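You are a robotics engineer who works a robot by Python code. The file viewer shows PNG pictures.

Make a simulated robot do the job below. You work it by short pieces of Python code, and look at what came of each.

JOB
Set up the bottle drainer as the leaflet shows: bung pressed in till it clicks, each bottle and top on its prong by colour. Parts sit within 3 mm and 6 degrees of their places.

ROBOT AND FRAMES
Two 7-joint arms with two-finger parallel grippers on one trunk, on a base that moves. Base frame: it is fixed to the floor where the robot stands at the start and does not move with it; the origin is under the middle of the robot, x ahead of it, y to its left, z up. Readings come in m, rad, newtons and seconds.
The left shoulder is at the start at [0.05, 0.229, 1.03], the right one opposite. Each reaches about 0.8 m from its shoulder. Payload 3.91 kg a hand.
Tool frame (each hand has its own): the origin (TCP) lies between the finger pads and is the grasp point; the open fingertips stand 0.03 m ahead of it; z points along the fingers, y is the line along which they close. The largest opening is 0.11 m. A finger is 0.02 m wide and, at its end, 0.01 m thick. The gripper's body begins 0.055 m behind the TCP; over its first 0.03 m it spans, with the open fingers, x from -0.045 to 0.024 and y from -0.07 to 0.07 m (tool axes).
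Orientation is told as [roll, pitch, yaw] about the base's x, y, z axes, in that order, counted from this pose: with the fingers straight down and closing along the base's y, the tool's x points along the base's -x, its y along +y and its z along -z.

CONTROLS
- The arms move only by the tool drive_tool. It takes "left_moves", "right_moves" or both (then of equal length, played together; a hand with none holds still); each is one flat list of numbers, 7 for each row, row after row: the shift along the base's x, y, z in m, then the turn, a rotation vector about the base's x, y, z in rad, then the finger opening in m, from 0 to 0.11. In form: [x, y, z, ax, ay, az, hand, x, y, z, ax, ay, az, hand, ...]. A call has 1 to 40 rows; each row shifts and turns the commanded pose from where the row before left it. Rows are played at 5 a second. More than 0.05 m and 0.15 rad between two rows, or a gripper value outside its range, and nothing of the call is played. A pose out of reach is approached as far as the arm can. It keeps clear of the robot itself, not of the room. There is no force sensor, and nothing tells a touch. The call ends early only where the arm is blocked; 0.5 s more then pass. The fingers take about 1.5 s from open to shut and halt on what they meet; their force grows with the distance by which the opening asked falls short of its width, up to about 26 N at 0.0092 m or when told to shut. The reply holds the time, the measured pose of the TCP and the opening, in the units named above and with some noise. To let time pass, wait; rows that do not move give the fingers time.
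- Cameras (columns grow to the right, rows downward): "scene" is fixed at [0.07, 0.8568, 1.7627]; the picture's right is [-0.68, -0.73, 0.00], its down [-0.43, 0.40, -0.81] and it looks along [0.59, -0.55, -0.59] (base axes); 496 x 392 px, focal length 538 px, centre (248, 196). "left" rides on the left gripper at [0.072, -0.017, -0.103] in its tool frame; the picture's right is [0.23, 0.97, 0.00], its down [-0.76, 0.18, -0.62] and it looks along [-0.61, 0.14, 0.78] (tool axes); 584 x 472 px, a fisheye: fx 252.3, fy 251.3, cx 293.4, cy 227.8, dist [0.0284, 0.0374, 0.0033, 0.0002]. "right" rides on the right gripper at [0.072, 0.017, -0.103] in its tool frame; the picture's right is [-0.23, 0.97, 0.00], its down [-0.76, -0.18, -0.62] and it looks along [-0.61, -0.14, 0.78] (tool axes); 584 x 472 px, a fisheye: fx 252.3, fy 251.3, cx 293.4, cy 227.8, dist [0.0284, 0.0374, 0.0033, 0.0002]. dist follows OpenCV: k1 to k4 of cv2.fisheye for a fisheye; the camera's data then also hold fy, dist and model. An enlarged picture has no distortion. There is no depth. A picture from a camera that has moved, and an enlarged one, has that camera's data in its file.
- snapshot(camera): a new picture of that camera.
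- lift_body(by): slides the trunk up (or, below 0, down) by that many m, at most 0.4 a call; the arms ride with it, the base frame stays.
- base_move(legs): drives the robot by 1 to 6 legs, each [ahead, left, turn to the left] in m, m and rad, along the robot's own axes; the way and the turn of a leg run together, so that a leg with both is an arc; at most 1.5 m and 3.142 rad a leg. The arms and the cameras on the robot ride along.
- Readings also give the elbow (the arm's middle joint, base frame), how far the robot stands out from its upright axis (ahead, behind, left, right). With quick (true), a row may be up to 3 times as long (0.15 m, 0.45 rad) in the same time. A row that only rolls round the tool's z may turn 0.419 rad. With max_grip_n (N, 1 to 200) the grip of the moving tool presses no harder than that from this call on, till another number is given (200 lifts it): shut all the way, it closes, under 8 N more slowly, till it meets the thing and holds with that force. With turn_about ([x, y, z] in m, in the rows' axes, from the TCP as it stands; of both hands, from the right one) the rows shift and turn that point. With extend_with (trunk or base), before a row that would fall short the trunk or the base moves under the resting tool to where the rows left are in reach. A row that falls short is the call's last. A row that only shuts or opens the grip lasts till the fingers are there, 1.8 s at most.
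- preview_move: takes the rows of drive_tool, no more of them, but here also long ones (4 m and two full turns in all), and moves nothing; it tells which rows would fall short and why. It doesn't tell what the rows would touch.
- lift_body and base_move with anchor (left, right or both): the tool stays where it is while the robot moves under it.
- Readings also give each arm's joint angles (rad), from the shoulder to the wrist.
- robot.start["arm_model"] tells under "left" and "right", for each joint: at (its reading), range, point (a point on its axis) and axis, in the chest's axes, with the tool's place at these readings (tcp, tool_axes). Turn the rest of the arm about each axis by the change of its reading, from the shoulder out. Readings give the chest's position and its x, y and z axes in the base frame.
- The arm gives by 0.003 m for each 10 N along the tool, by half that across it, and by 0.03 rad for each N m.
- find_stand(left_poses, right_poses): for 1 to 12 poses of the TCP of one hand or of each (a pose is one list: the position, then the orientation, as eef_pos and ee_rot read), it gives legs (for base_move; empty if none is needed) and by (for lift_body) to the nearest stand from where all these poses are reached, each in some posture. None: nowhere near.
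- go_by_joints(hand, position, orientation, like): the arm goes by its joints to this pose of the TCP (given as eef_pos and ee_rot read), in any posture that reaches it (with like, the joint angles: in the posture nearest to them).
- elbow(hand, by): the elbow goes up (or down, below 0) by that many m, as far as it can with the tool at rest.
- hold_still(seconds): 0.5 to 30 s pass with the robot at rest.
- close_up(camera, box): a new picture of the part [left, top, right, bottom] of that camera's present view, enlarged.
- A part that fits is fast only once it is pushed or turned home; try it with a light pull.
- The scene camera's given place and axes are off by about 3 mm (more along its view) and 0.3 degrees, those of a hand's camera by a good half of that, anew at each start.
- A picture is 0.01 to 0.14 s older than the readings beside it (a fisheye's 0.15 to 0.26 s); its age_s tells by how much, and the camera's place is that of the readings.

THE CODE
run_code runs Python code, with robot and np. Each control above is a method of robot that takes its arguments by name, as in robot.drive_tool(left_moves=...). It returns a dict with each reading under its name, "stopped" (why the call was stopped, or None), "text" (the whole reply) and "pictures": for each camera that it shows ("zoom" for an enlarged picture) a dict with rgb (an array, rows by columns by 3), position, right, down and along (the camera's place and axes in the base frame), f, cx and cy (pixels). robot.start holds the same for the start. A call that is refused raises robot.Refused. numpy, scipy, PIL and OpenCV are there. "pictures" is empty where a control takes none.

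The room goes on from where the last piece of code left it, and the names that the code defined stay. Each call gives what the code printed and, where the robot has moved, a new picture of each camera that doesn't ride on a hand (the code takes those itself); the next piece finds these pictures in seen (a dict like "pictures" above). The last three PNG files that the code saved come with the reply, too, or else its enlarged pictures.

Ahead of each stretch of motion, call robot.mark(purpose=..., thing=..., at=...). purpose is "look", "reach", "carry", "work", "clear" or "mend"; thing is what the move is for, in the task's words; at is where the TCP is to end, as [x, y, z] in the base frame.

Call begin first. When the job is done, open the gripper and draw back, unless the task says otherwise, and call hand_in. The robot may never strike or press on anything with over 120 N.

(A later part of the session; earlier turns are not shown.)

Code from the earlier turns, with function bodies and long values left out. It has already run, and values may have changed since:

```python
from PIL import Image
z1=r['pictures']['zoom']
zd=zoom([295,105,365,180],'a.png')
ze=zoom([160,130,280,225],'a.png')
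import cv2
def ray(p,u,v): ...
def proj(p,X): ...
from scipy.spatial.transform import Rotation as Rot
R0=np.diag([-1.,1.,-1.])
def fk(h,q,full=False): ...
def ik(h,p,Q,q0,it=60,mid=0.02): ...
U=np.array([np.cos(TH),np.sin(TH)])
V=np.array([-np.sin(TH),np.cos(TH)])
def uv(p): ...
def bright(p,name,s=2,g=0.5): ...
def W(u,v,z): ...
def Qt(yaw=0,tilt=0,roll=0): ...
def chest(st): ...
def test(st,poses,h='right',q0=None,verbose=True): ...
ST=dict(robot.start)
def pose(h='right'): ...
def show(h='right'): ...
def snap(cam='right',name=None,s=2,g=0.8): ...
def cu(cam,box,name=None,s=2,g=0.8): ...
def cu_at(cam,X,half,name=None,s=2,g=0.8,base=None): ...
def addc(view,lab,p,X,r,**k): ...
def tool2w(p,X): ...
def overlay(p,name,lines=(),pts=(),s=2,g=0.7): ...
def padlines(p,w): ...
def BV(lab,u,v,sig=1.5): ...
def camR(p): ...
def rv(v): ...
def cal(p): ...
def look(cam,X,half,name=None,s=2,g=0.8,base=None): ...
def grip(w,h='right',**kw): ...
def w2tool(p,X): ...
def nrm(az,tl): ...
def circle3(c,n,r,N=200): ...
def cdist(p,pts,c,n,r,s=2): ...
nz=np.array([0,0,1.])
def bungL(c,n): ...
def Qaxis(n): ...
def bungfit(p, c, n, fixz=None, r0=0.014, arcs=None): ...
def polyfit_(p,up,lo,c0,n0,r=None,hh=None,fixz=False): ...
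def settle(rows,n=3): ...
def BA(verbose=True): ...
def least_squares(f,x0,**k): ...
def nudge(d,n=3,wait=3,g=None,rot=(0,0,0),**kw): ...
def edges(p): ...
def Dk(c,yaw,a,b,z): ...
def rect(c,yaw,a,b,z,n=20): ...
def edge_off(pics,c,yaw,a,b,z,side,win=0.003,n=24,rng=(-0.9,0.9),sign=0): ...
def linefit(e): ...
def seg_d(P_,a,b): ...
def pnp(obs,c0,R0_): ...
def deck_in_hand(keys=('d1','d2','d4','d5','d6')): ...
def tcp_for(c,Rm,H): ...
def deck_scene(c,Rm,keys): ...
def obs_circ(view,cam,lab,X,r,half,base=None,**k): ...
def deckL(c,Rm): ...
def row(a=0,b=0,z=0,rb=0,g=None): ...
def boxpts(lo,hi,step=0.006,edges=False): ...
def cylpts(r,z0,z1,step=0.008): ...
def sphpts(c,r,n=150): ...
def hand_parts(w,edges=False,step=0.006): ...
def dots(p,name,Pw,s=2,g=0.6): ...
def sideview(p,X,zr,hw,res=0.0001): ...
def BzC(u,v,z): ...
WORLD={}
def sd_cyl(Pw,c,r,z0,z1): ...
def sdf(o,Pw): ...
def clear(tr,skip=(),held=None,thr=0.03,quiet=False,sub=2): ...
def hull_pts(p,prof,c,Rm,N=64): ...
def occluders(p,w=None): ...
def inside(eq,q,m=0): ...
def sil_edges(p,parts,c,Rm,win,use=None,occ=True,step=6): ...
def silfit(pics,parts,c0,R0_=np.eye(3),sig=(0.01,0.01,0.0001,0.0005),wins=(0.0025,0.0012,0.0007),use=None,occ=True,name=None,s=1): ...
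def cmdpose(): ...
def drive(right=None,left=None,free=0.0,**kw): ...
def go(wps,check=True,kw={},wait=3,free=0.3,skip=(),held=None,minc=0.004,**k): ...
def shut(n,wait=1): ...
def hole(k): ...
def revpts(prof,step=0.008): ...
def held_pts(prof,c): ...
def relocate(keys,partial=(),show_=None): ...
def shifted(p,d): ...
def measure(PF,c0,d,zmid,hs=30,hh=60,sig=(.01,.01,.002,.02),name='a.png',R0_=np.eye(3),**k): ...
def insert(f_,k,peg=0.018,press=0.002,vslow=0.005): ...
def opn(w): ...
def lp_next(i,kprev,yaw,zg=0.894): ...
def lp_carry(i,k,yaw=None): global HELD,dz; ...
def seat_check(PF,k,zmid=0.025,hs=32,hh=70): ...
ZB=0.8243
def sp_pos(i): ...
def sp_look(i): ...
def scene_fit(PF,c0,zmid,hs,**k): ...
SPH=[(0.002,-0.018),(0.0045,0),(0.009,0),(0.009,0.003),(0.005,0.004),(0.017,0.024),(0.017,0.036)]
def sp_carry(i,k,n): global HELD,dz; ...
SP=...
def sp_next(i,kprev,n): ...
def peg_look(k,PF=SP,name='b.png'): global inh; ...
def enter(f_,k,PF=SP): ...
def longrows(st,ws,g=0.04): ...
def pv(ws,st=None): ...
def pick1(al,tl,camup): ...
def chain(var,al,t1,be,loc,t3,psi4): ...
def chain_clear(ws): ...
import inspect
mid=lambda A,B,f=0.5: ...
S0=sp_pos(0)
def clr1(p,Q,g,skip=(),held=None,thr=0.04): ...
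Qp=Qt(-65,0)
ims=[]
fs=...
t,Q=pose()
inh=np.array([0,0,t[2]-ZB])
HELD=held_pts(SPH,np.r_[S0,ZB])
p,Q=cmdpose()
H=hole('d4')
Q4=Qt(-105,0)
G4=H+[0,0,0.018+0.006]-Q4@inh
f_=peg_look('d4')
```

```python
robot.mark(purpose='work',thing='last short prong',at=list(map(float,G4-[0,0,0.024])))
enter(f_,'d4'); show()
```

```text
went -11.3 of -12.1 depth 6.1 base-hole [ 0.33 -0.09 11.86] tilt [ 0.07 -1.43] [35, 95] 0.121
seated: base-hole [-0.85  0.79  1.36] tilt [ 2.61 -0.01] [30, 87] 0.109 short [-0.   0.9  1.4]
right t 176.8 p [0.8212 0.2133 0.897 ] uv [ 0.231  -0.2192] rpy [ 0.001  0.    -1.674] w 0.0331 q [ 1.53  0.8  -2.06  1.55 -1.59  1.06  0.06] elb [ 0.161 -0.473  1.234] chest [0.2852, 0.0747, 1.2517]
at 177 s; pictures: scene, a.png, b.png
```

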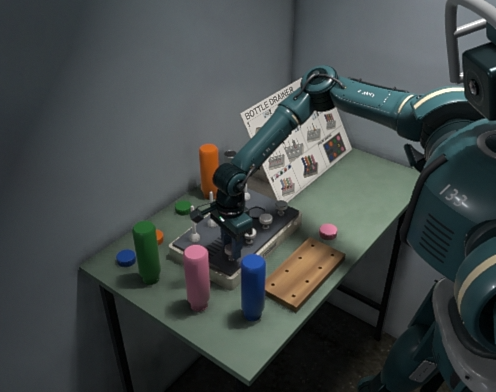

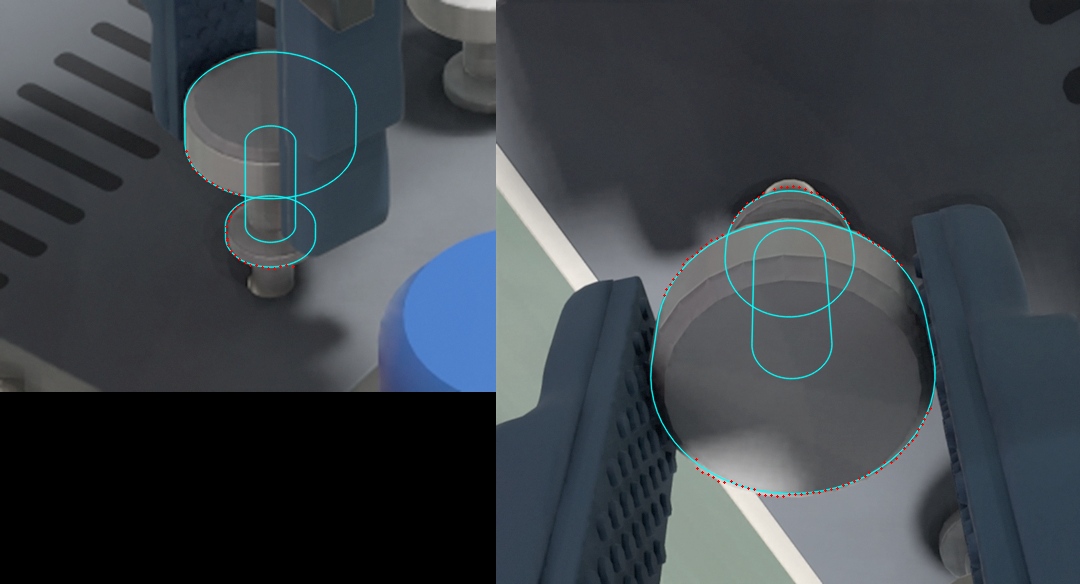

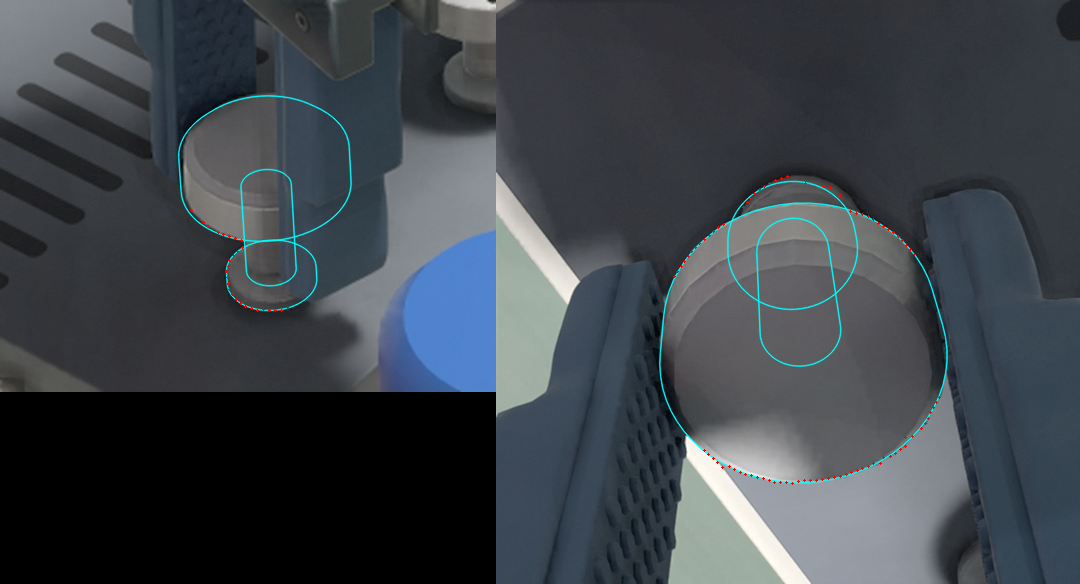

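```python
CUP=np.array([1.1599,-0.0853])
a=cu('scene',[185,125,285,205],'a.png')
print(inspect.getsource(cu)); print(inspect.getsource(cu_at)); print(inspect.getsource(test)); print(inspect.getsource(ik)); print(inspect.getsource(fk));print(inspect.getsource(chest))
import os; print(sorted(os.listdir('.'))[:100])
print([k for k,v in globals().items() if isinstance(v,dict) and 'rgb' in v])
```

```text
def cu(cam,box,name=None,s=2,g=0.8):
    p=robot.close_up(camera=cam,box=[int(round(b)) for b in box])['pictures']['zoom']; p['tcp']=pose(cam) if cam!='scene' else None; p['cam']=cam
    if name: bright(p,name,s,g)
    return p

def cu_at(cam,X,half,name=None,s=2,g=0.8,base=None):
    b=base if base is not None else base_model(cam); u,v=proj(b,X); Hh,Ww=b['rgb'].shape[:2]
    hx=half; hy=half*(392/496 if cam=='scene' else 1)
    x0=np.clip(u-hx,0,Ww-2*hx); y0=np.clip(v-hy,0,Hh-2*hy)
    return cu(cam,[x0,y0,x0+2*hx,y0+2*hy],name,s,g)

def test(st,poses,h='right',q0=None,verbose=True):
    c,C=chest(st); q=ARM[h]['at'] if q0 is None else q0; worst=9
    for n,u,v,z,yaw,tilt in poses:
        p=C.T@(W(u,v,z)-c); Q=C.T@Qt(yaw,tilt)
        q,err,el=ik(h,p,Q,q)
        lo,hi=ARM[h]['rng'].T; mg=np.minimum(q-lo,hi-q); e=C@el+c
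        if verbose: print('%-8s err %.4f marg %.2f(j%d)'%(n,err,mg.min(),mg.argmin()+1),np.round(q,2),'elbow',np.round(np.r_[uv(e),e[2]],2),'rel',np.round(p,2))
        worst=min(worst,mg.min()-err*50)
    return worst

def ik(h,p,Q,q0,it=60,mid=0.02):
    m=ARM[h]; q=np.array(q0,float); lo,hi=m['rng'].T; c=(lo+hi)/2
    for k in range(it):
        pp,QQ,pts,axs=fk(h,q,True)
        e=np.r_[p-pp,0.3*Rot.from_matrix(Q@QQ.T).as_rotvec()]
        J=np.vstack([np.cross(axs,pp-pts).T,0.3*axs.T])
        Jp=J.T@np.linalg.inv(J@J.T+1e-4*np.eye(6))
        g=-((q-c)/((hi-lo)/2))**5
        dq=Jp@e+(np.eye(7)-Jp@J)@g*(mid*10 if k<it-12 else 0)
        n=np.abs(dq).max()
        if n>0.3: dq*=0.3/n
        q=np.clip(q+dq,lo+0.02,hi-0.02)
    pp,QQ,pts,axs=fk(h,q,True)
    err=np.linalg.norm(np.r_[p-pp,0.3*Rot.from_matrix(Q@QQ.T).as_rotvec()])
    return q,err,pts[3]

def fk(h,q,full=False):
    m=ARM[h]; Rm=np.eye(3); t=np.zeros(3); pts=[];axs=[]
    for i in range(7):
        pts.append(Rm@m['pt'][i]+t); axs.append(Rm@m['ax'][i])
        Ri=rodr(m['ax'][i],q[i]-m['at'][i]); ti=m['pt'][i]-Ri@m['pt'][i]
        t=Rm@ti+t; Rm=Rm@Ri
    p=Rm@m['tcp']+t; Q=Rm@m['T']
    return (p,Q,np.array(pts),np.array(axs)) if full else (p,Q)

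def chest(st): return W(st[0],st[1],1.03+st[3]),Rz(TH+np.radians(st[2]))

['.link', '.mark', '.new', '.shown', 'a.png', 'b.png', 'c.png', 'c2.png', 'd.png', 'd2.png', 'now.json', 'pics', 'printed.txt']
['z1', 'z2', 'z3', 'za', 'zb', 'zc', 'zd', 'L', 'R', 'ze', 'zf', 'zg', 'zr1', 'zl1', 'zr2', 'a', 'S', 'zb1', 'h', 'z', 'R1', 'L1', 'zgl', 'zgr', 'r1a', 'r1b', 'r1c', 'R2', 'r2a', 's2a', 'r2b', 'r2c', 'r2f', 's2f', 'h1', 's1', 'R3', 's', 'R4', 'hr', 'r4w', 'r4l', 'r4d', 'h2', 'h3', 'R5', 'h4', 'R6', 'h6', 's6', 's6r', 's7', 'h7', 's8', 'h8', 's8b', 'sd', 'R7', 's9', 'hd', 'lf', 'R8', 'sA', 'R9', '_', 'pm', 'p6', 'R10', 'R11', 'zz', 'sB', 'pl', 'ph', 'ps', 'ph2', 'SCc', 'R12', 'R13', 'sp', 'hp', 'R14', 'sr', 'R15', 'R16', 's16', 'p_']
at 177 s; pictures: a.png
```

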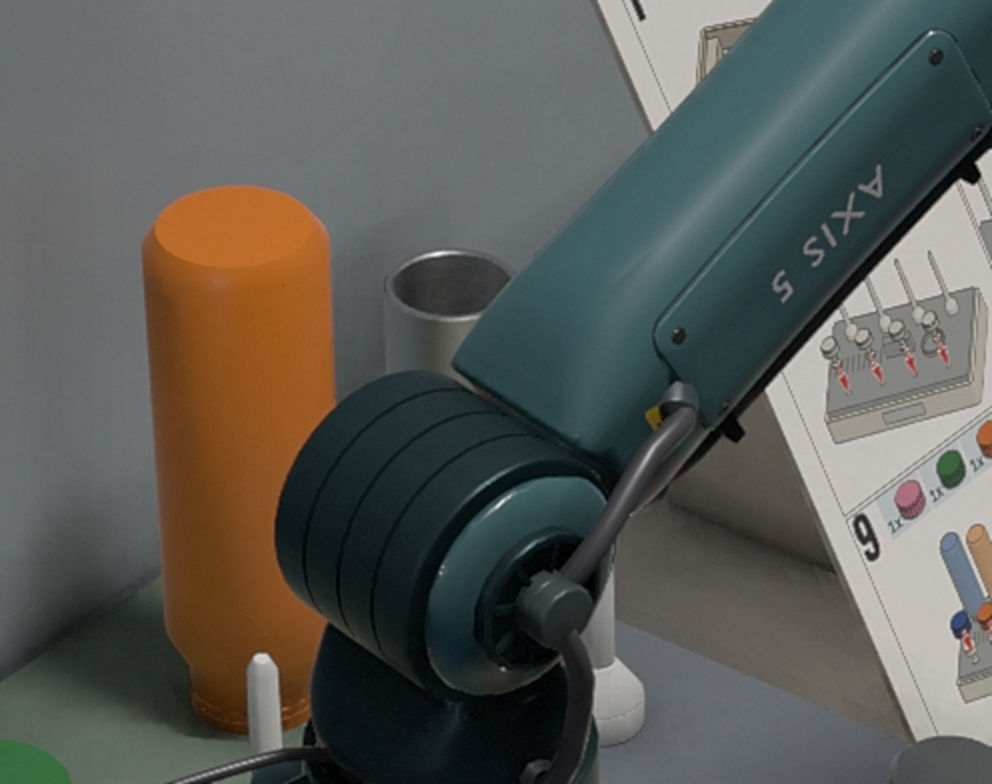

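```python
names=['z1','z2','z3','za','zb','zc','zd','ze','zf','zg','zr1','zl1','zr2','lf','zz','R2','R7','R8','R9','R10','R11','R12','R13','R14']
ims=[]
for n in names:
    im=Image.fromarray(globals()[n]['rgb']).resize((330,264)); a_=np.array(im); cv2.putText(a_,n,(5,20),0,0.7,(255,255,0),2); ims.append(a_)
Image.fromarray(np.vstack([np.hstack(ims[i:i+6]) for i in range(0,24,6)])).save('a.png')
print(len(os.listdir('pics')))
```

```text
1040
at 177 s; pictures: a.png
```

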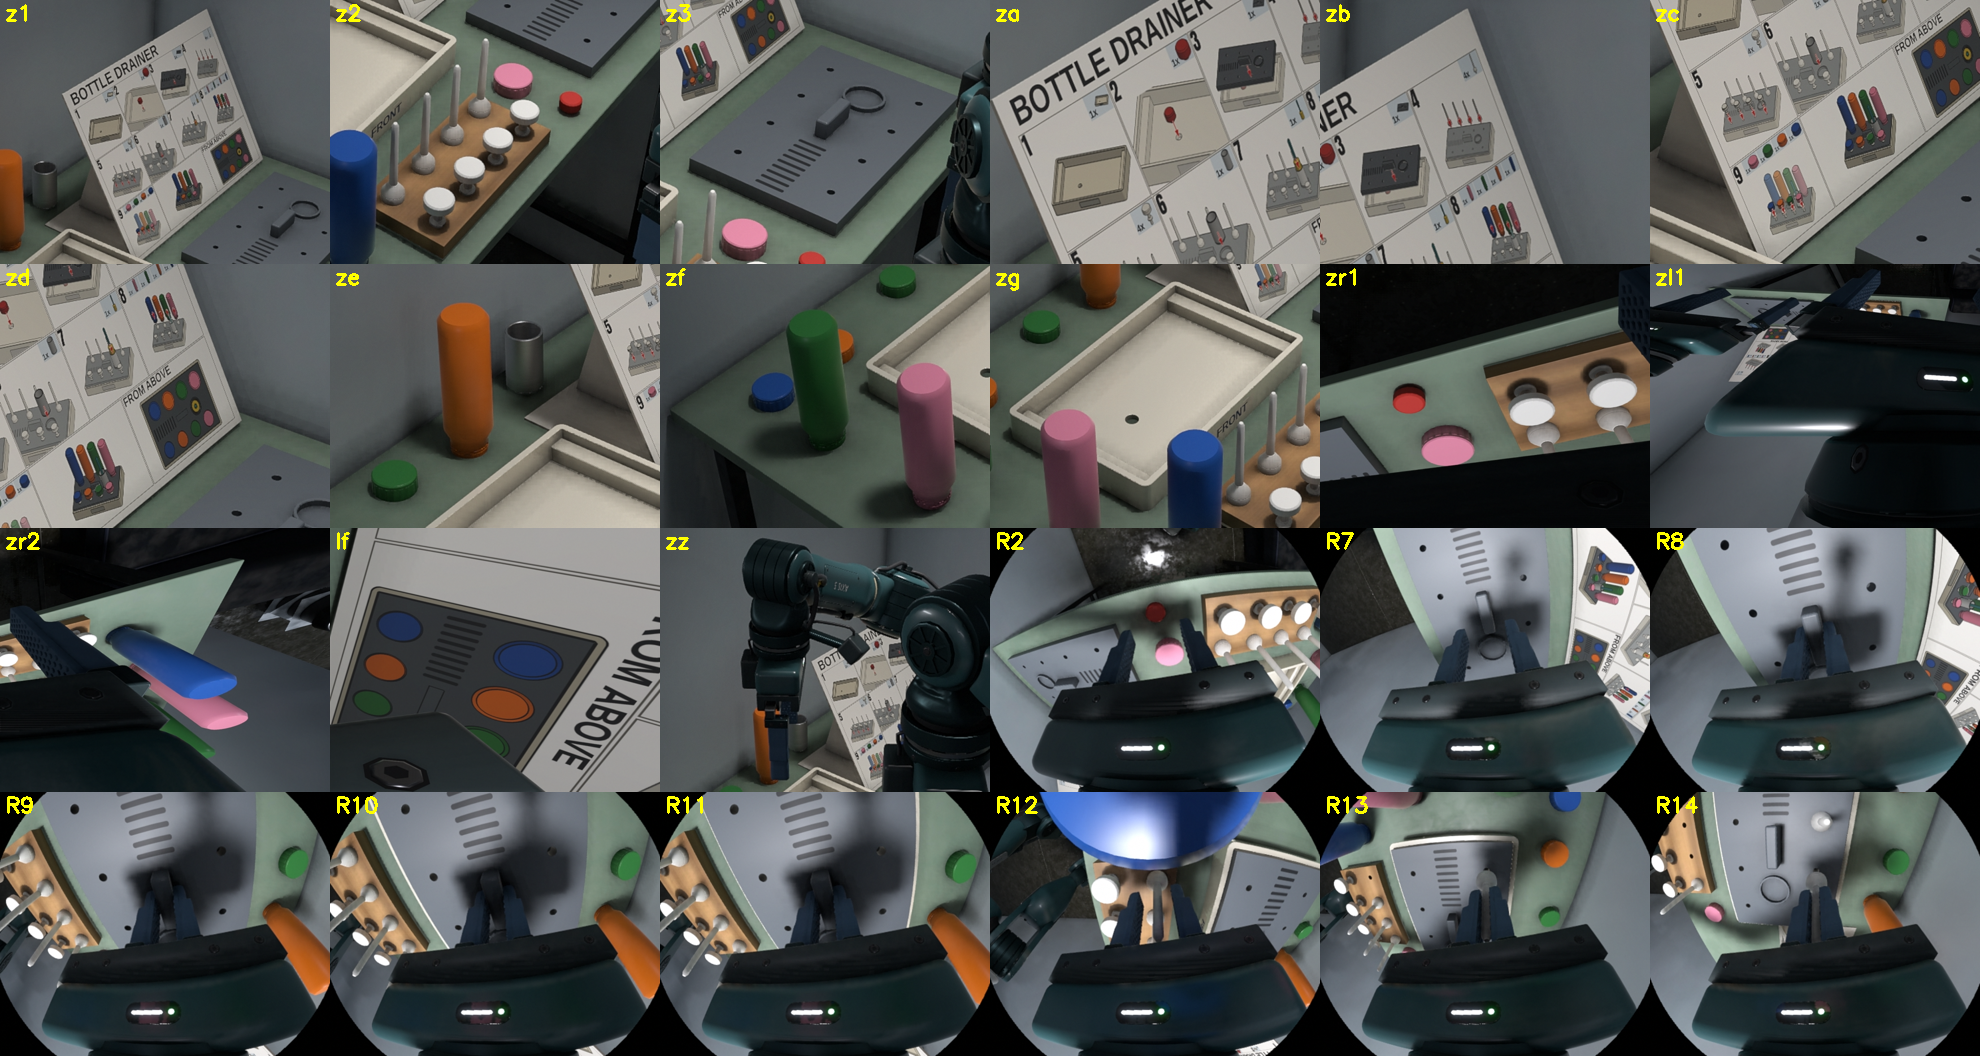

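```python
bright(ze,'a.png',2.5,0.6); bright(zd,'b.png',3,0.8); bright(z1,'c.png',2.5,0.5)
```

```text
at 177 s; pictures: a.png, b.png, c.png
```

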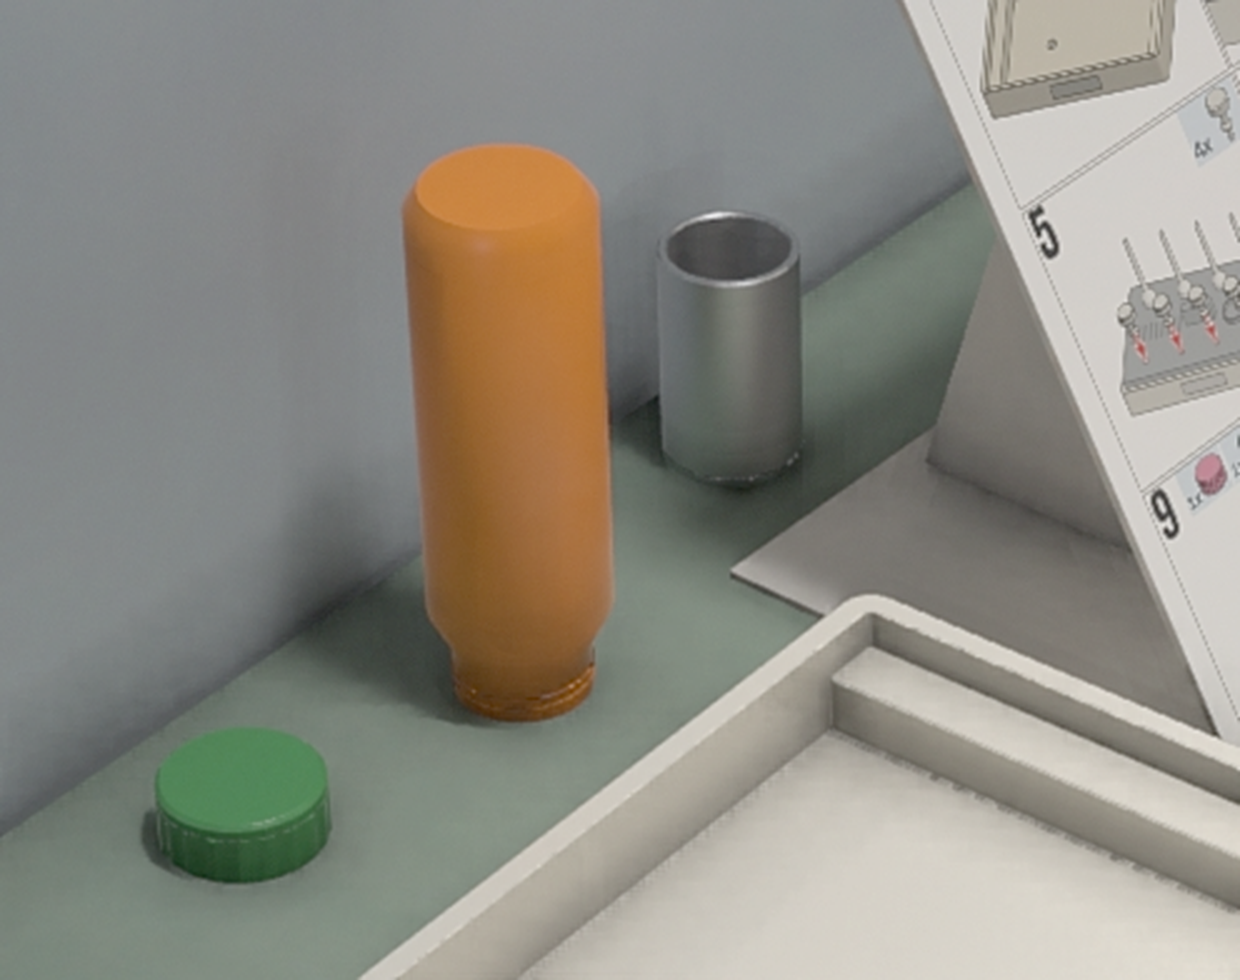

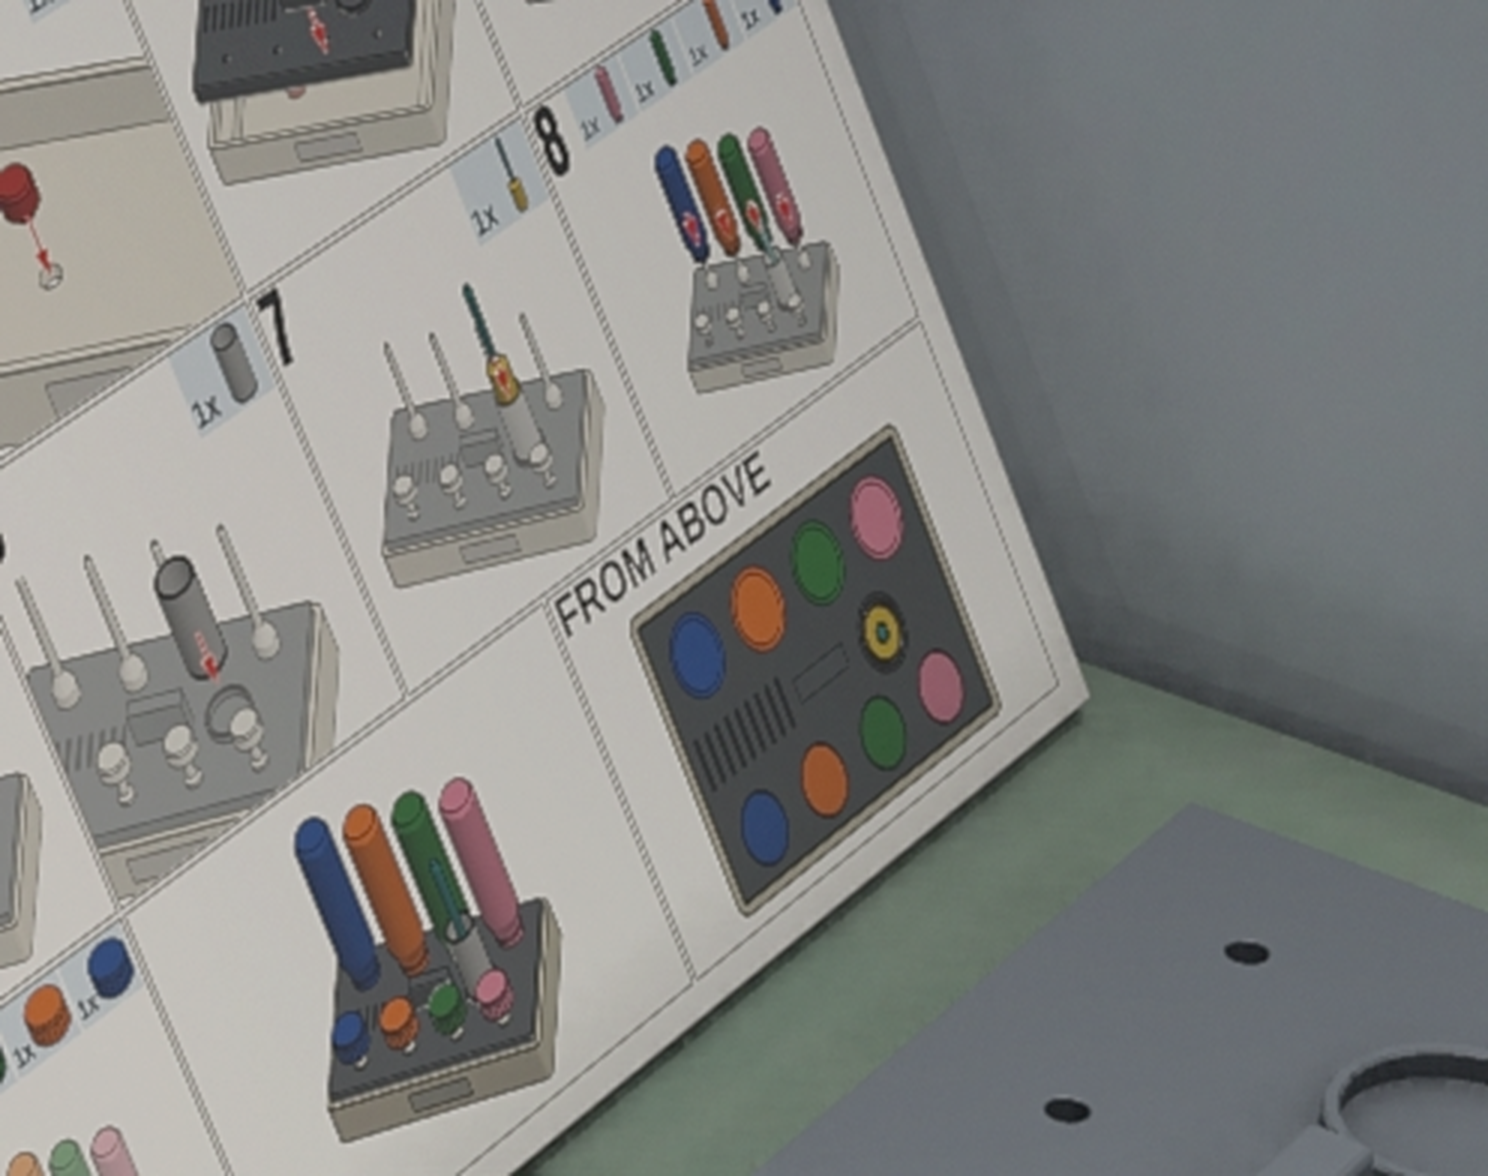

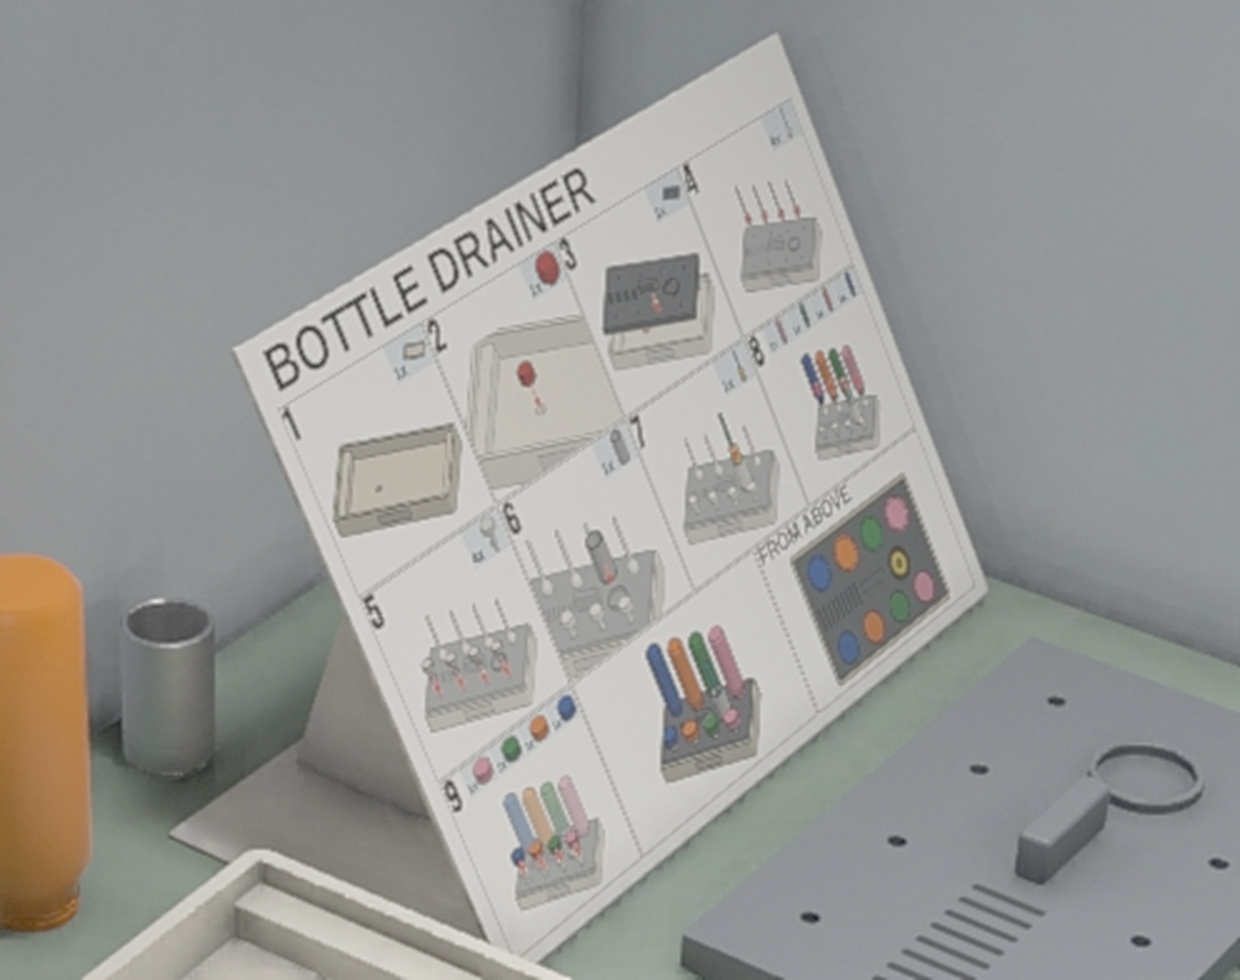

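```python
s=snap('scene','a.png',2.5,0.6); l=snap('left','b.png',2,0.5); r=snap('right','c.png',2,0.5)
print({k:v for k,v in ST.items() if k not in('text','pictures')})
print(robot.start['text'][:3000])
```

```text
{'stopped': None, 'clock': 176.8, 'left_eef_pos': [0.2421, 0.492, 0.8887], 'left_ee_rot': [0.0, -0.001, 0.769], 'left_gripper_width': 0.11, 'left_joint angles': [-1.058, 1.932, 0.218, 2.285, -2.087, 0.82, -1.983], 'left_elbow': [0.0382, 0.5573, 1.2915], 'right_eef_pos': [0.8212, 0.2133, 0.897], 'right_ee_rot': [0.001, 0.0, -1.674], 'right_gripper_width': 0.0331, 'right_joint angles': [1.534, 0.798, -2.056, 1.546, -1.588, 1.061, 0.059], 'right_elbow': [0.7909, -0.0485, 1.2341], 'trunk travel left (down, up)': [-0.47, 0.033], 'robot x, y, heading': [0.2862, 0.0753, 0.765], 'stands out': [0.575, 0.295, 0.591, 0.51], 'chest position': [0.2852, 0.0747, 1.2517], 'chest axes': [[0.72, 0.694, 0.0003], [-0.694, 0.72, -0.0001], [-0.0003, -0.0001, 1.0]], 'arm_model': {'left': {'at': [-0.14643, 2.34118, 0.7737, 1.80188, -0.67597, 1.79629, -2.42793], 'range': [[-1.15192, 2.96706], [-0.40143, 2.56563], [-2.56563, 2.56563], [0.03491, 2.51327], [-2.86234, 2.86234], [-2.00713, 2.00713], [-3.00197, 3.00197]], 'point': [[0.05, 0.1646, 0.0], [0.05, 0.229, 0.0], [0.0594, 0.2957, 0.0641], [0.0971, 0.4418, 0.2214], [0.1734, 0.3922, 0.2581], [0.3237, 0.2621, 0.3037], [0.3237, 0.2621, 0.2487]], 'axis': [[0.0, -1.0, 0.0], [0.9893, 0.0, -0.1459], [-0.1016, -0.7177, -0.6889], [0.6164, 0.4981, -0.6099], [-0.7368, 0.638, -0.2236], [0.6546, 0.756, 0.0], [0.0, 0.0001, 1.0]], 'slides': [False, False, False, False, False, False, False], 'tcp': [0.3237, 0.2621, 0.1137], 'tool_axes': [[-1.0, 0.0, 0.0], [0.0, 1.0, -0.0001], [0.0, -0.0001, -1.0]]}, 'right': {'at': [1.84778, 0.24574, -1.25018, 1.29259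, -1.39958, 2.00992, -2.01254], 'range': [[-1.15192, 2.96706], [-0.40143, 2.56563], [-2.56563, 2.56563], [0.03491, 2.51327], [-2.86234, 2.86234], [-2.00713, 2.00713], [-3.00197, 3.00197]], 'point': [[0.05, -0.1646, 0.0], [0.05, -0.229, 0.0], [0.1368, -0.2516, 0.0247], [0.3419, -0.286, 0.0896], [0.3963, -0.2172, 0.1335], [0.4752, -0.0503, 0.2202], [0.4752, -0.0503, 0.1652]], 'axis': [[0.0, -1.0, 0.0], [0.2735, 0.0, -0.9619], [0.933, -0.2433, 0.2653], [-0.3333, -0.3057, 0.8919], [0.387, 0.8183, 0.4251], [-0.904, 0.4276, -0.0001], [0.0001, -0.0001, -1.0]], 'slides': [False, False, False, False, False, False, False], 'tcp': [0.4752, -0.0503, 0.0302], 'tool_axes': [[-1.0, 0.0001, -0.0001], [0.0001, 1.0, -0.0001], [0.0001, -0.0001, -1.0]]}}, "left joints allow a turn about the tool's z of": [1.745, -5.061], "right joints allow a turn about the tool's z of": [2.967, -2.967]}
clock: 0.0
left_eef_pos: [0.3236, 0.2621, 1.1437]
left_ee_rot: [0.0, -0.001, 0.0]
left_gripper_width: 0.11
left_joint angles: [-0.147, 2.34, 0.773, 1.801, -0.675, 1.796, -2.428]
left_elbow: [0.0959, 0.4434, 1.2483]
right_eef_pos: [0.4752, -0.0505, 1.0604]
right_ee_rot: [0.0, -0.001, -0.001]
right_gripper_width: 0.1099
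right_joint angles: [1.848, 0.246, -1.25, 1.293, -1.4, 2.011, -2.012]
right_elbow: [0.3424, -0.2856, 1.1213]
trunk travel left (down, up): [-0.25, 0.253]
robot x, y, heading: [0.0013, 0.0017, -0.003]
stands out: [0.521, 0.295, 0.516, 0.356]
chest position: [0.0002, 0.0005, 1.0294]
chest axes: [[1.0, 0.0, 0.0], [0.0, 1.0, 0.0], [0.0, 0.0, 1.0]]
at 177 s; pictures: a.png, b.png, c.png
```

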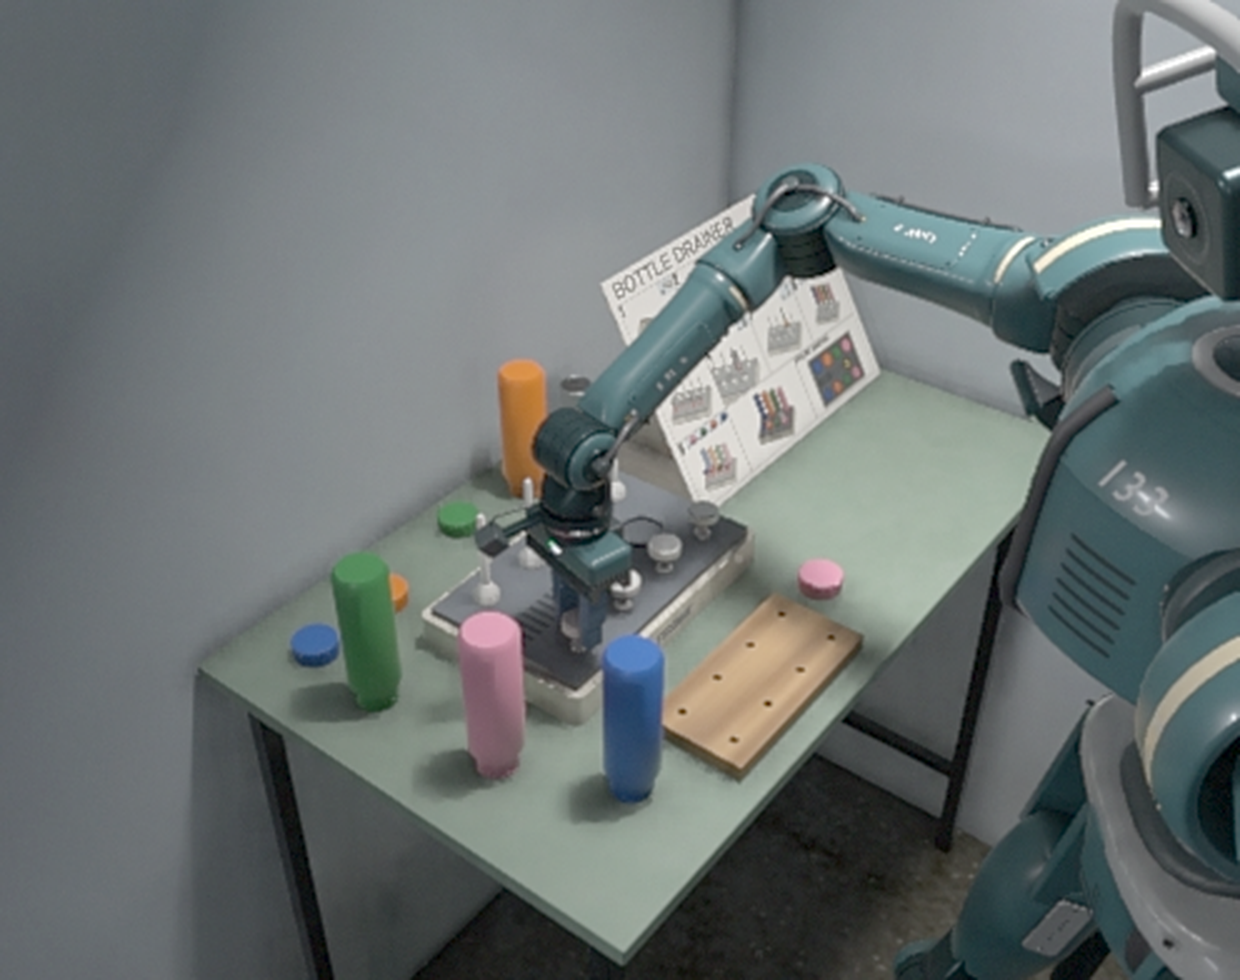

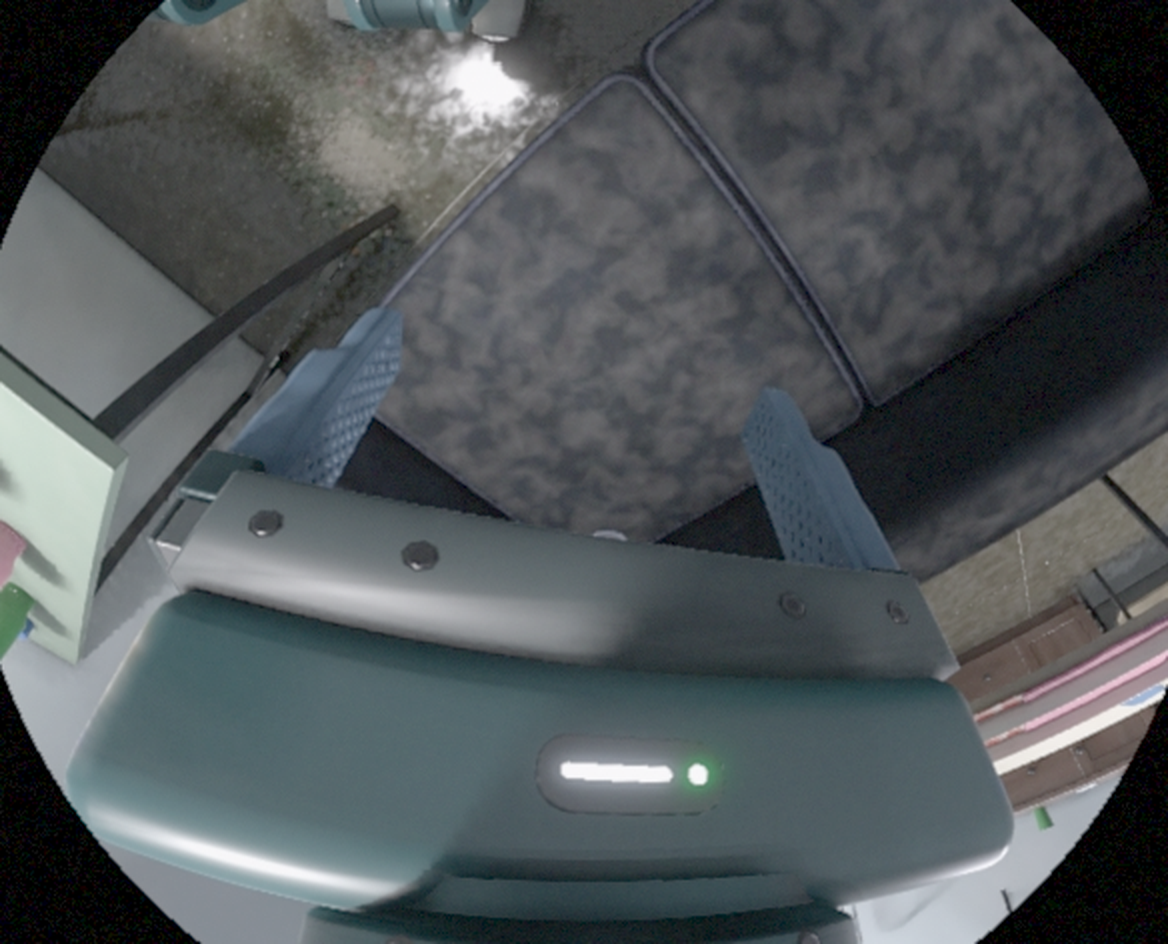

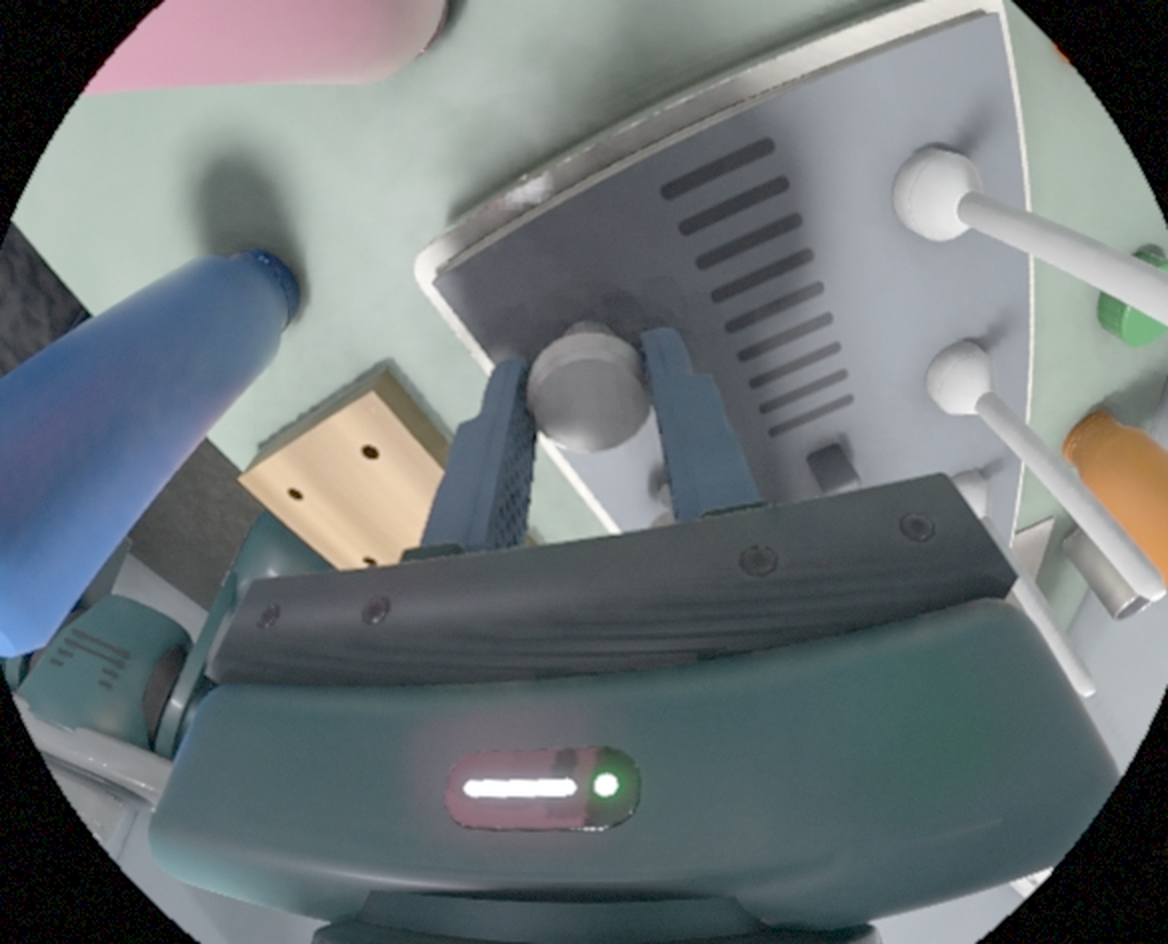

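```python
sc=cal(s)
for nm,px in dict(bar=(1003,590),bar2=(1040,465),pelvis=(1083,740),hip=(1090,700),thigh0=(1040,812),thigh=(968,895),knee=(948,950),foot=(897,970)).items():
    o,d=ray(sc,px[0]/2.5,px[1]/2.5); out=[]
    for v in (-0.2,-0.3,-0.4):
        k=(v-uv(o)[1])/(d[:2]@V); X=o+k*d; out.append(np.round(np.r_[uv(X),X[2]],3))
    print(nm,*out)
def ep(p,Q): 
    return [float(x) for x in p]+[float(x) for x in Rot.from_matrix(Q@R0.T).as_euler('xyz')]
print(ep(*pose()),ST['right_ee_rot'])
for poses in ([ep(W(0.514,-0.565,0.89),Qt(0,5))],[ep(W(0.51,-0.8,0.96),Qt(0,5))],[ep(W(0.9,-0.5,0.96),Qt(0,0))]):
    r_=robot.find_stand(right_poses=poses); print(r_['text'])
```

```text
bar [-0.179 -0.2    1.15 ] [-0.147 -0.3    1.067] [-0.115 -0.4    0.983]
bar2 [-0.185 -0.2    1.26 ] [-0.154 -0.3    1.192] [-0.123 -0.4    1.123]
pelvis [-0.259 -0.2    1.051] [-0.238 -0.3    0.954] [-0.217 -0.4    0.857]
hip [-0.256 -0.2    1.09 ] [-0.234 -0.3    0.998] [-0.213 -0.4    0.906]
thigh0 [-0.243 -0.2    0.963] [-0.22  -0.3    0.854] [-0.197 -0.4    0.745]
thigh [-0.205 -0.2    0.831] [-0.177 -0.3    0.704] [-0.149 -0.4    0.578]
knee [-0.2   -0.2    0.751] [-0.171 -0.3    0.613] [-0.141 -0.4    0.475]
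foot [-0.159 -0.2    0.685] [-0.124 -0.3    0.538] [-0.089 -0.4    0.391]
[0.8212, 0.2133, 0.897, 0.0009999999999998899, 0.0, -1.6739999999999995] [0.001, 0.0, -1.674]
legs: [[-0.075, -0.3, 0.0], [0.0, 0.0, 0.524]]
by: -0.1
legs: [[-0.075, -0.3, 0.0], [0.0, 0.0, 0.262]]
by: -0.1
legs: None
by: None
at 177 s; pictures: scene
```

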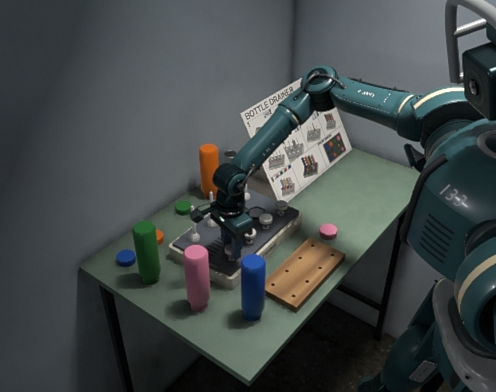

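```python
def chest_now():
    return np.array(ST['chest position']),np.array(ST['chest axes']).T
def armw(q=None,ch=None,h='right'):
    c,C=ch or chest_now(); q=ST[h+'_joint angles'] if q is None else q
    p,Q,pts,axs=fk(h,np.array(q),True); return C@p+c,C@Q,pts@C.T+c,axs@C.T
p_,Q_,pts,axs=armw(); print(p_,pose()[0]); print(pts,axs)
t,Q=pose(); d=t-p_; pts+=d
ps=look('scene',t+[0,0,0.12],48)
hp=hand_parts(0.0331,edges=True,step=0.002)
a=overlay(ps,None,[circle3(pts[5]+s_*axs[5],axs[5],0.035) for s_ in(-0.035,0.035)]+[np.linspace(pts[3],pts[5],10)]+[circle3(t-Q[:,2]*z_,Q[:,2],0.036) for z_ in (0.1,0.16)],s=3,g=0.6)
for k in ('fing','palm','block','cam'):
    for q_ in proj(ps,t+hp[k]@Q.T): cv2.circle(a,(int(q_[0]*3),int(q_[1]*3)),1,(255,255,0),-1)
Image.fromarray(a).save('a.png'); bright(ps,'b.png',3,0.5)
```

```text
[0.8224 0.2121 0.897 ] [0.8212 0.2133 0.897 ]
[[ 0.4354 -0.0091  1.2517]
 [ 0.4801 -0.0555  1.2517]
 [ 0.5731 -0.0584  1.2494]
 [ 0.7902 -0.0477  1.2342]
 [ 0.814   0.0348  1.1869]
 [ 0.8221  0.2125  1.087 ]
 [ 0.8222  0.2124  1.032 ]] [[ 0.694  -0.72    0.0001]
 [-0.0262 -0.0254 -0.9993]
 [ 0.9992 -0.0313 -0.0254]
 [ 0.0375  0.4885  0.8718]
 [ 0.0398  0.871  -0.4897]
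 [-0.999   0.0447 -0.0017]
 [ 0.0017 -0.002  -1.    ]]
at 177 s; pictures: a.png, b.png
```

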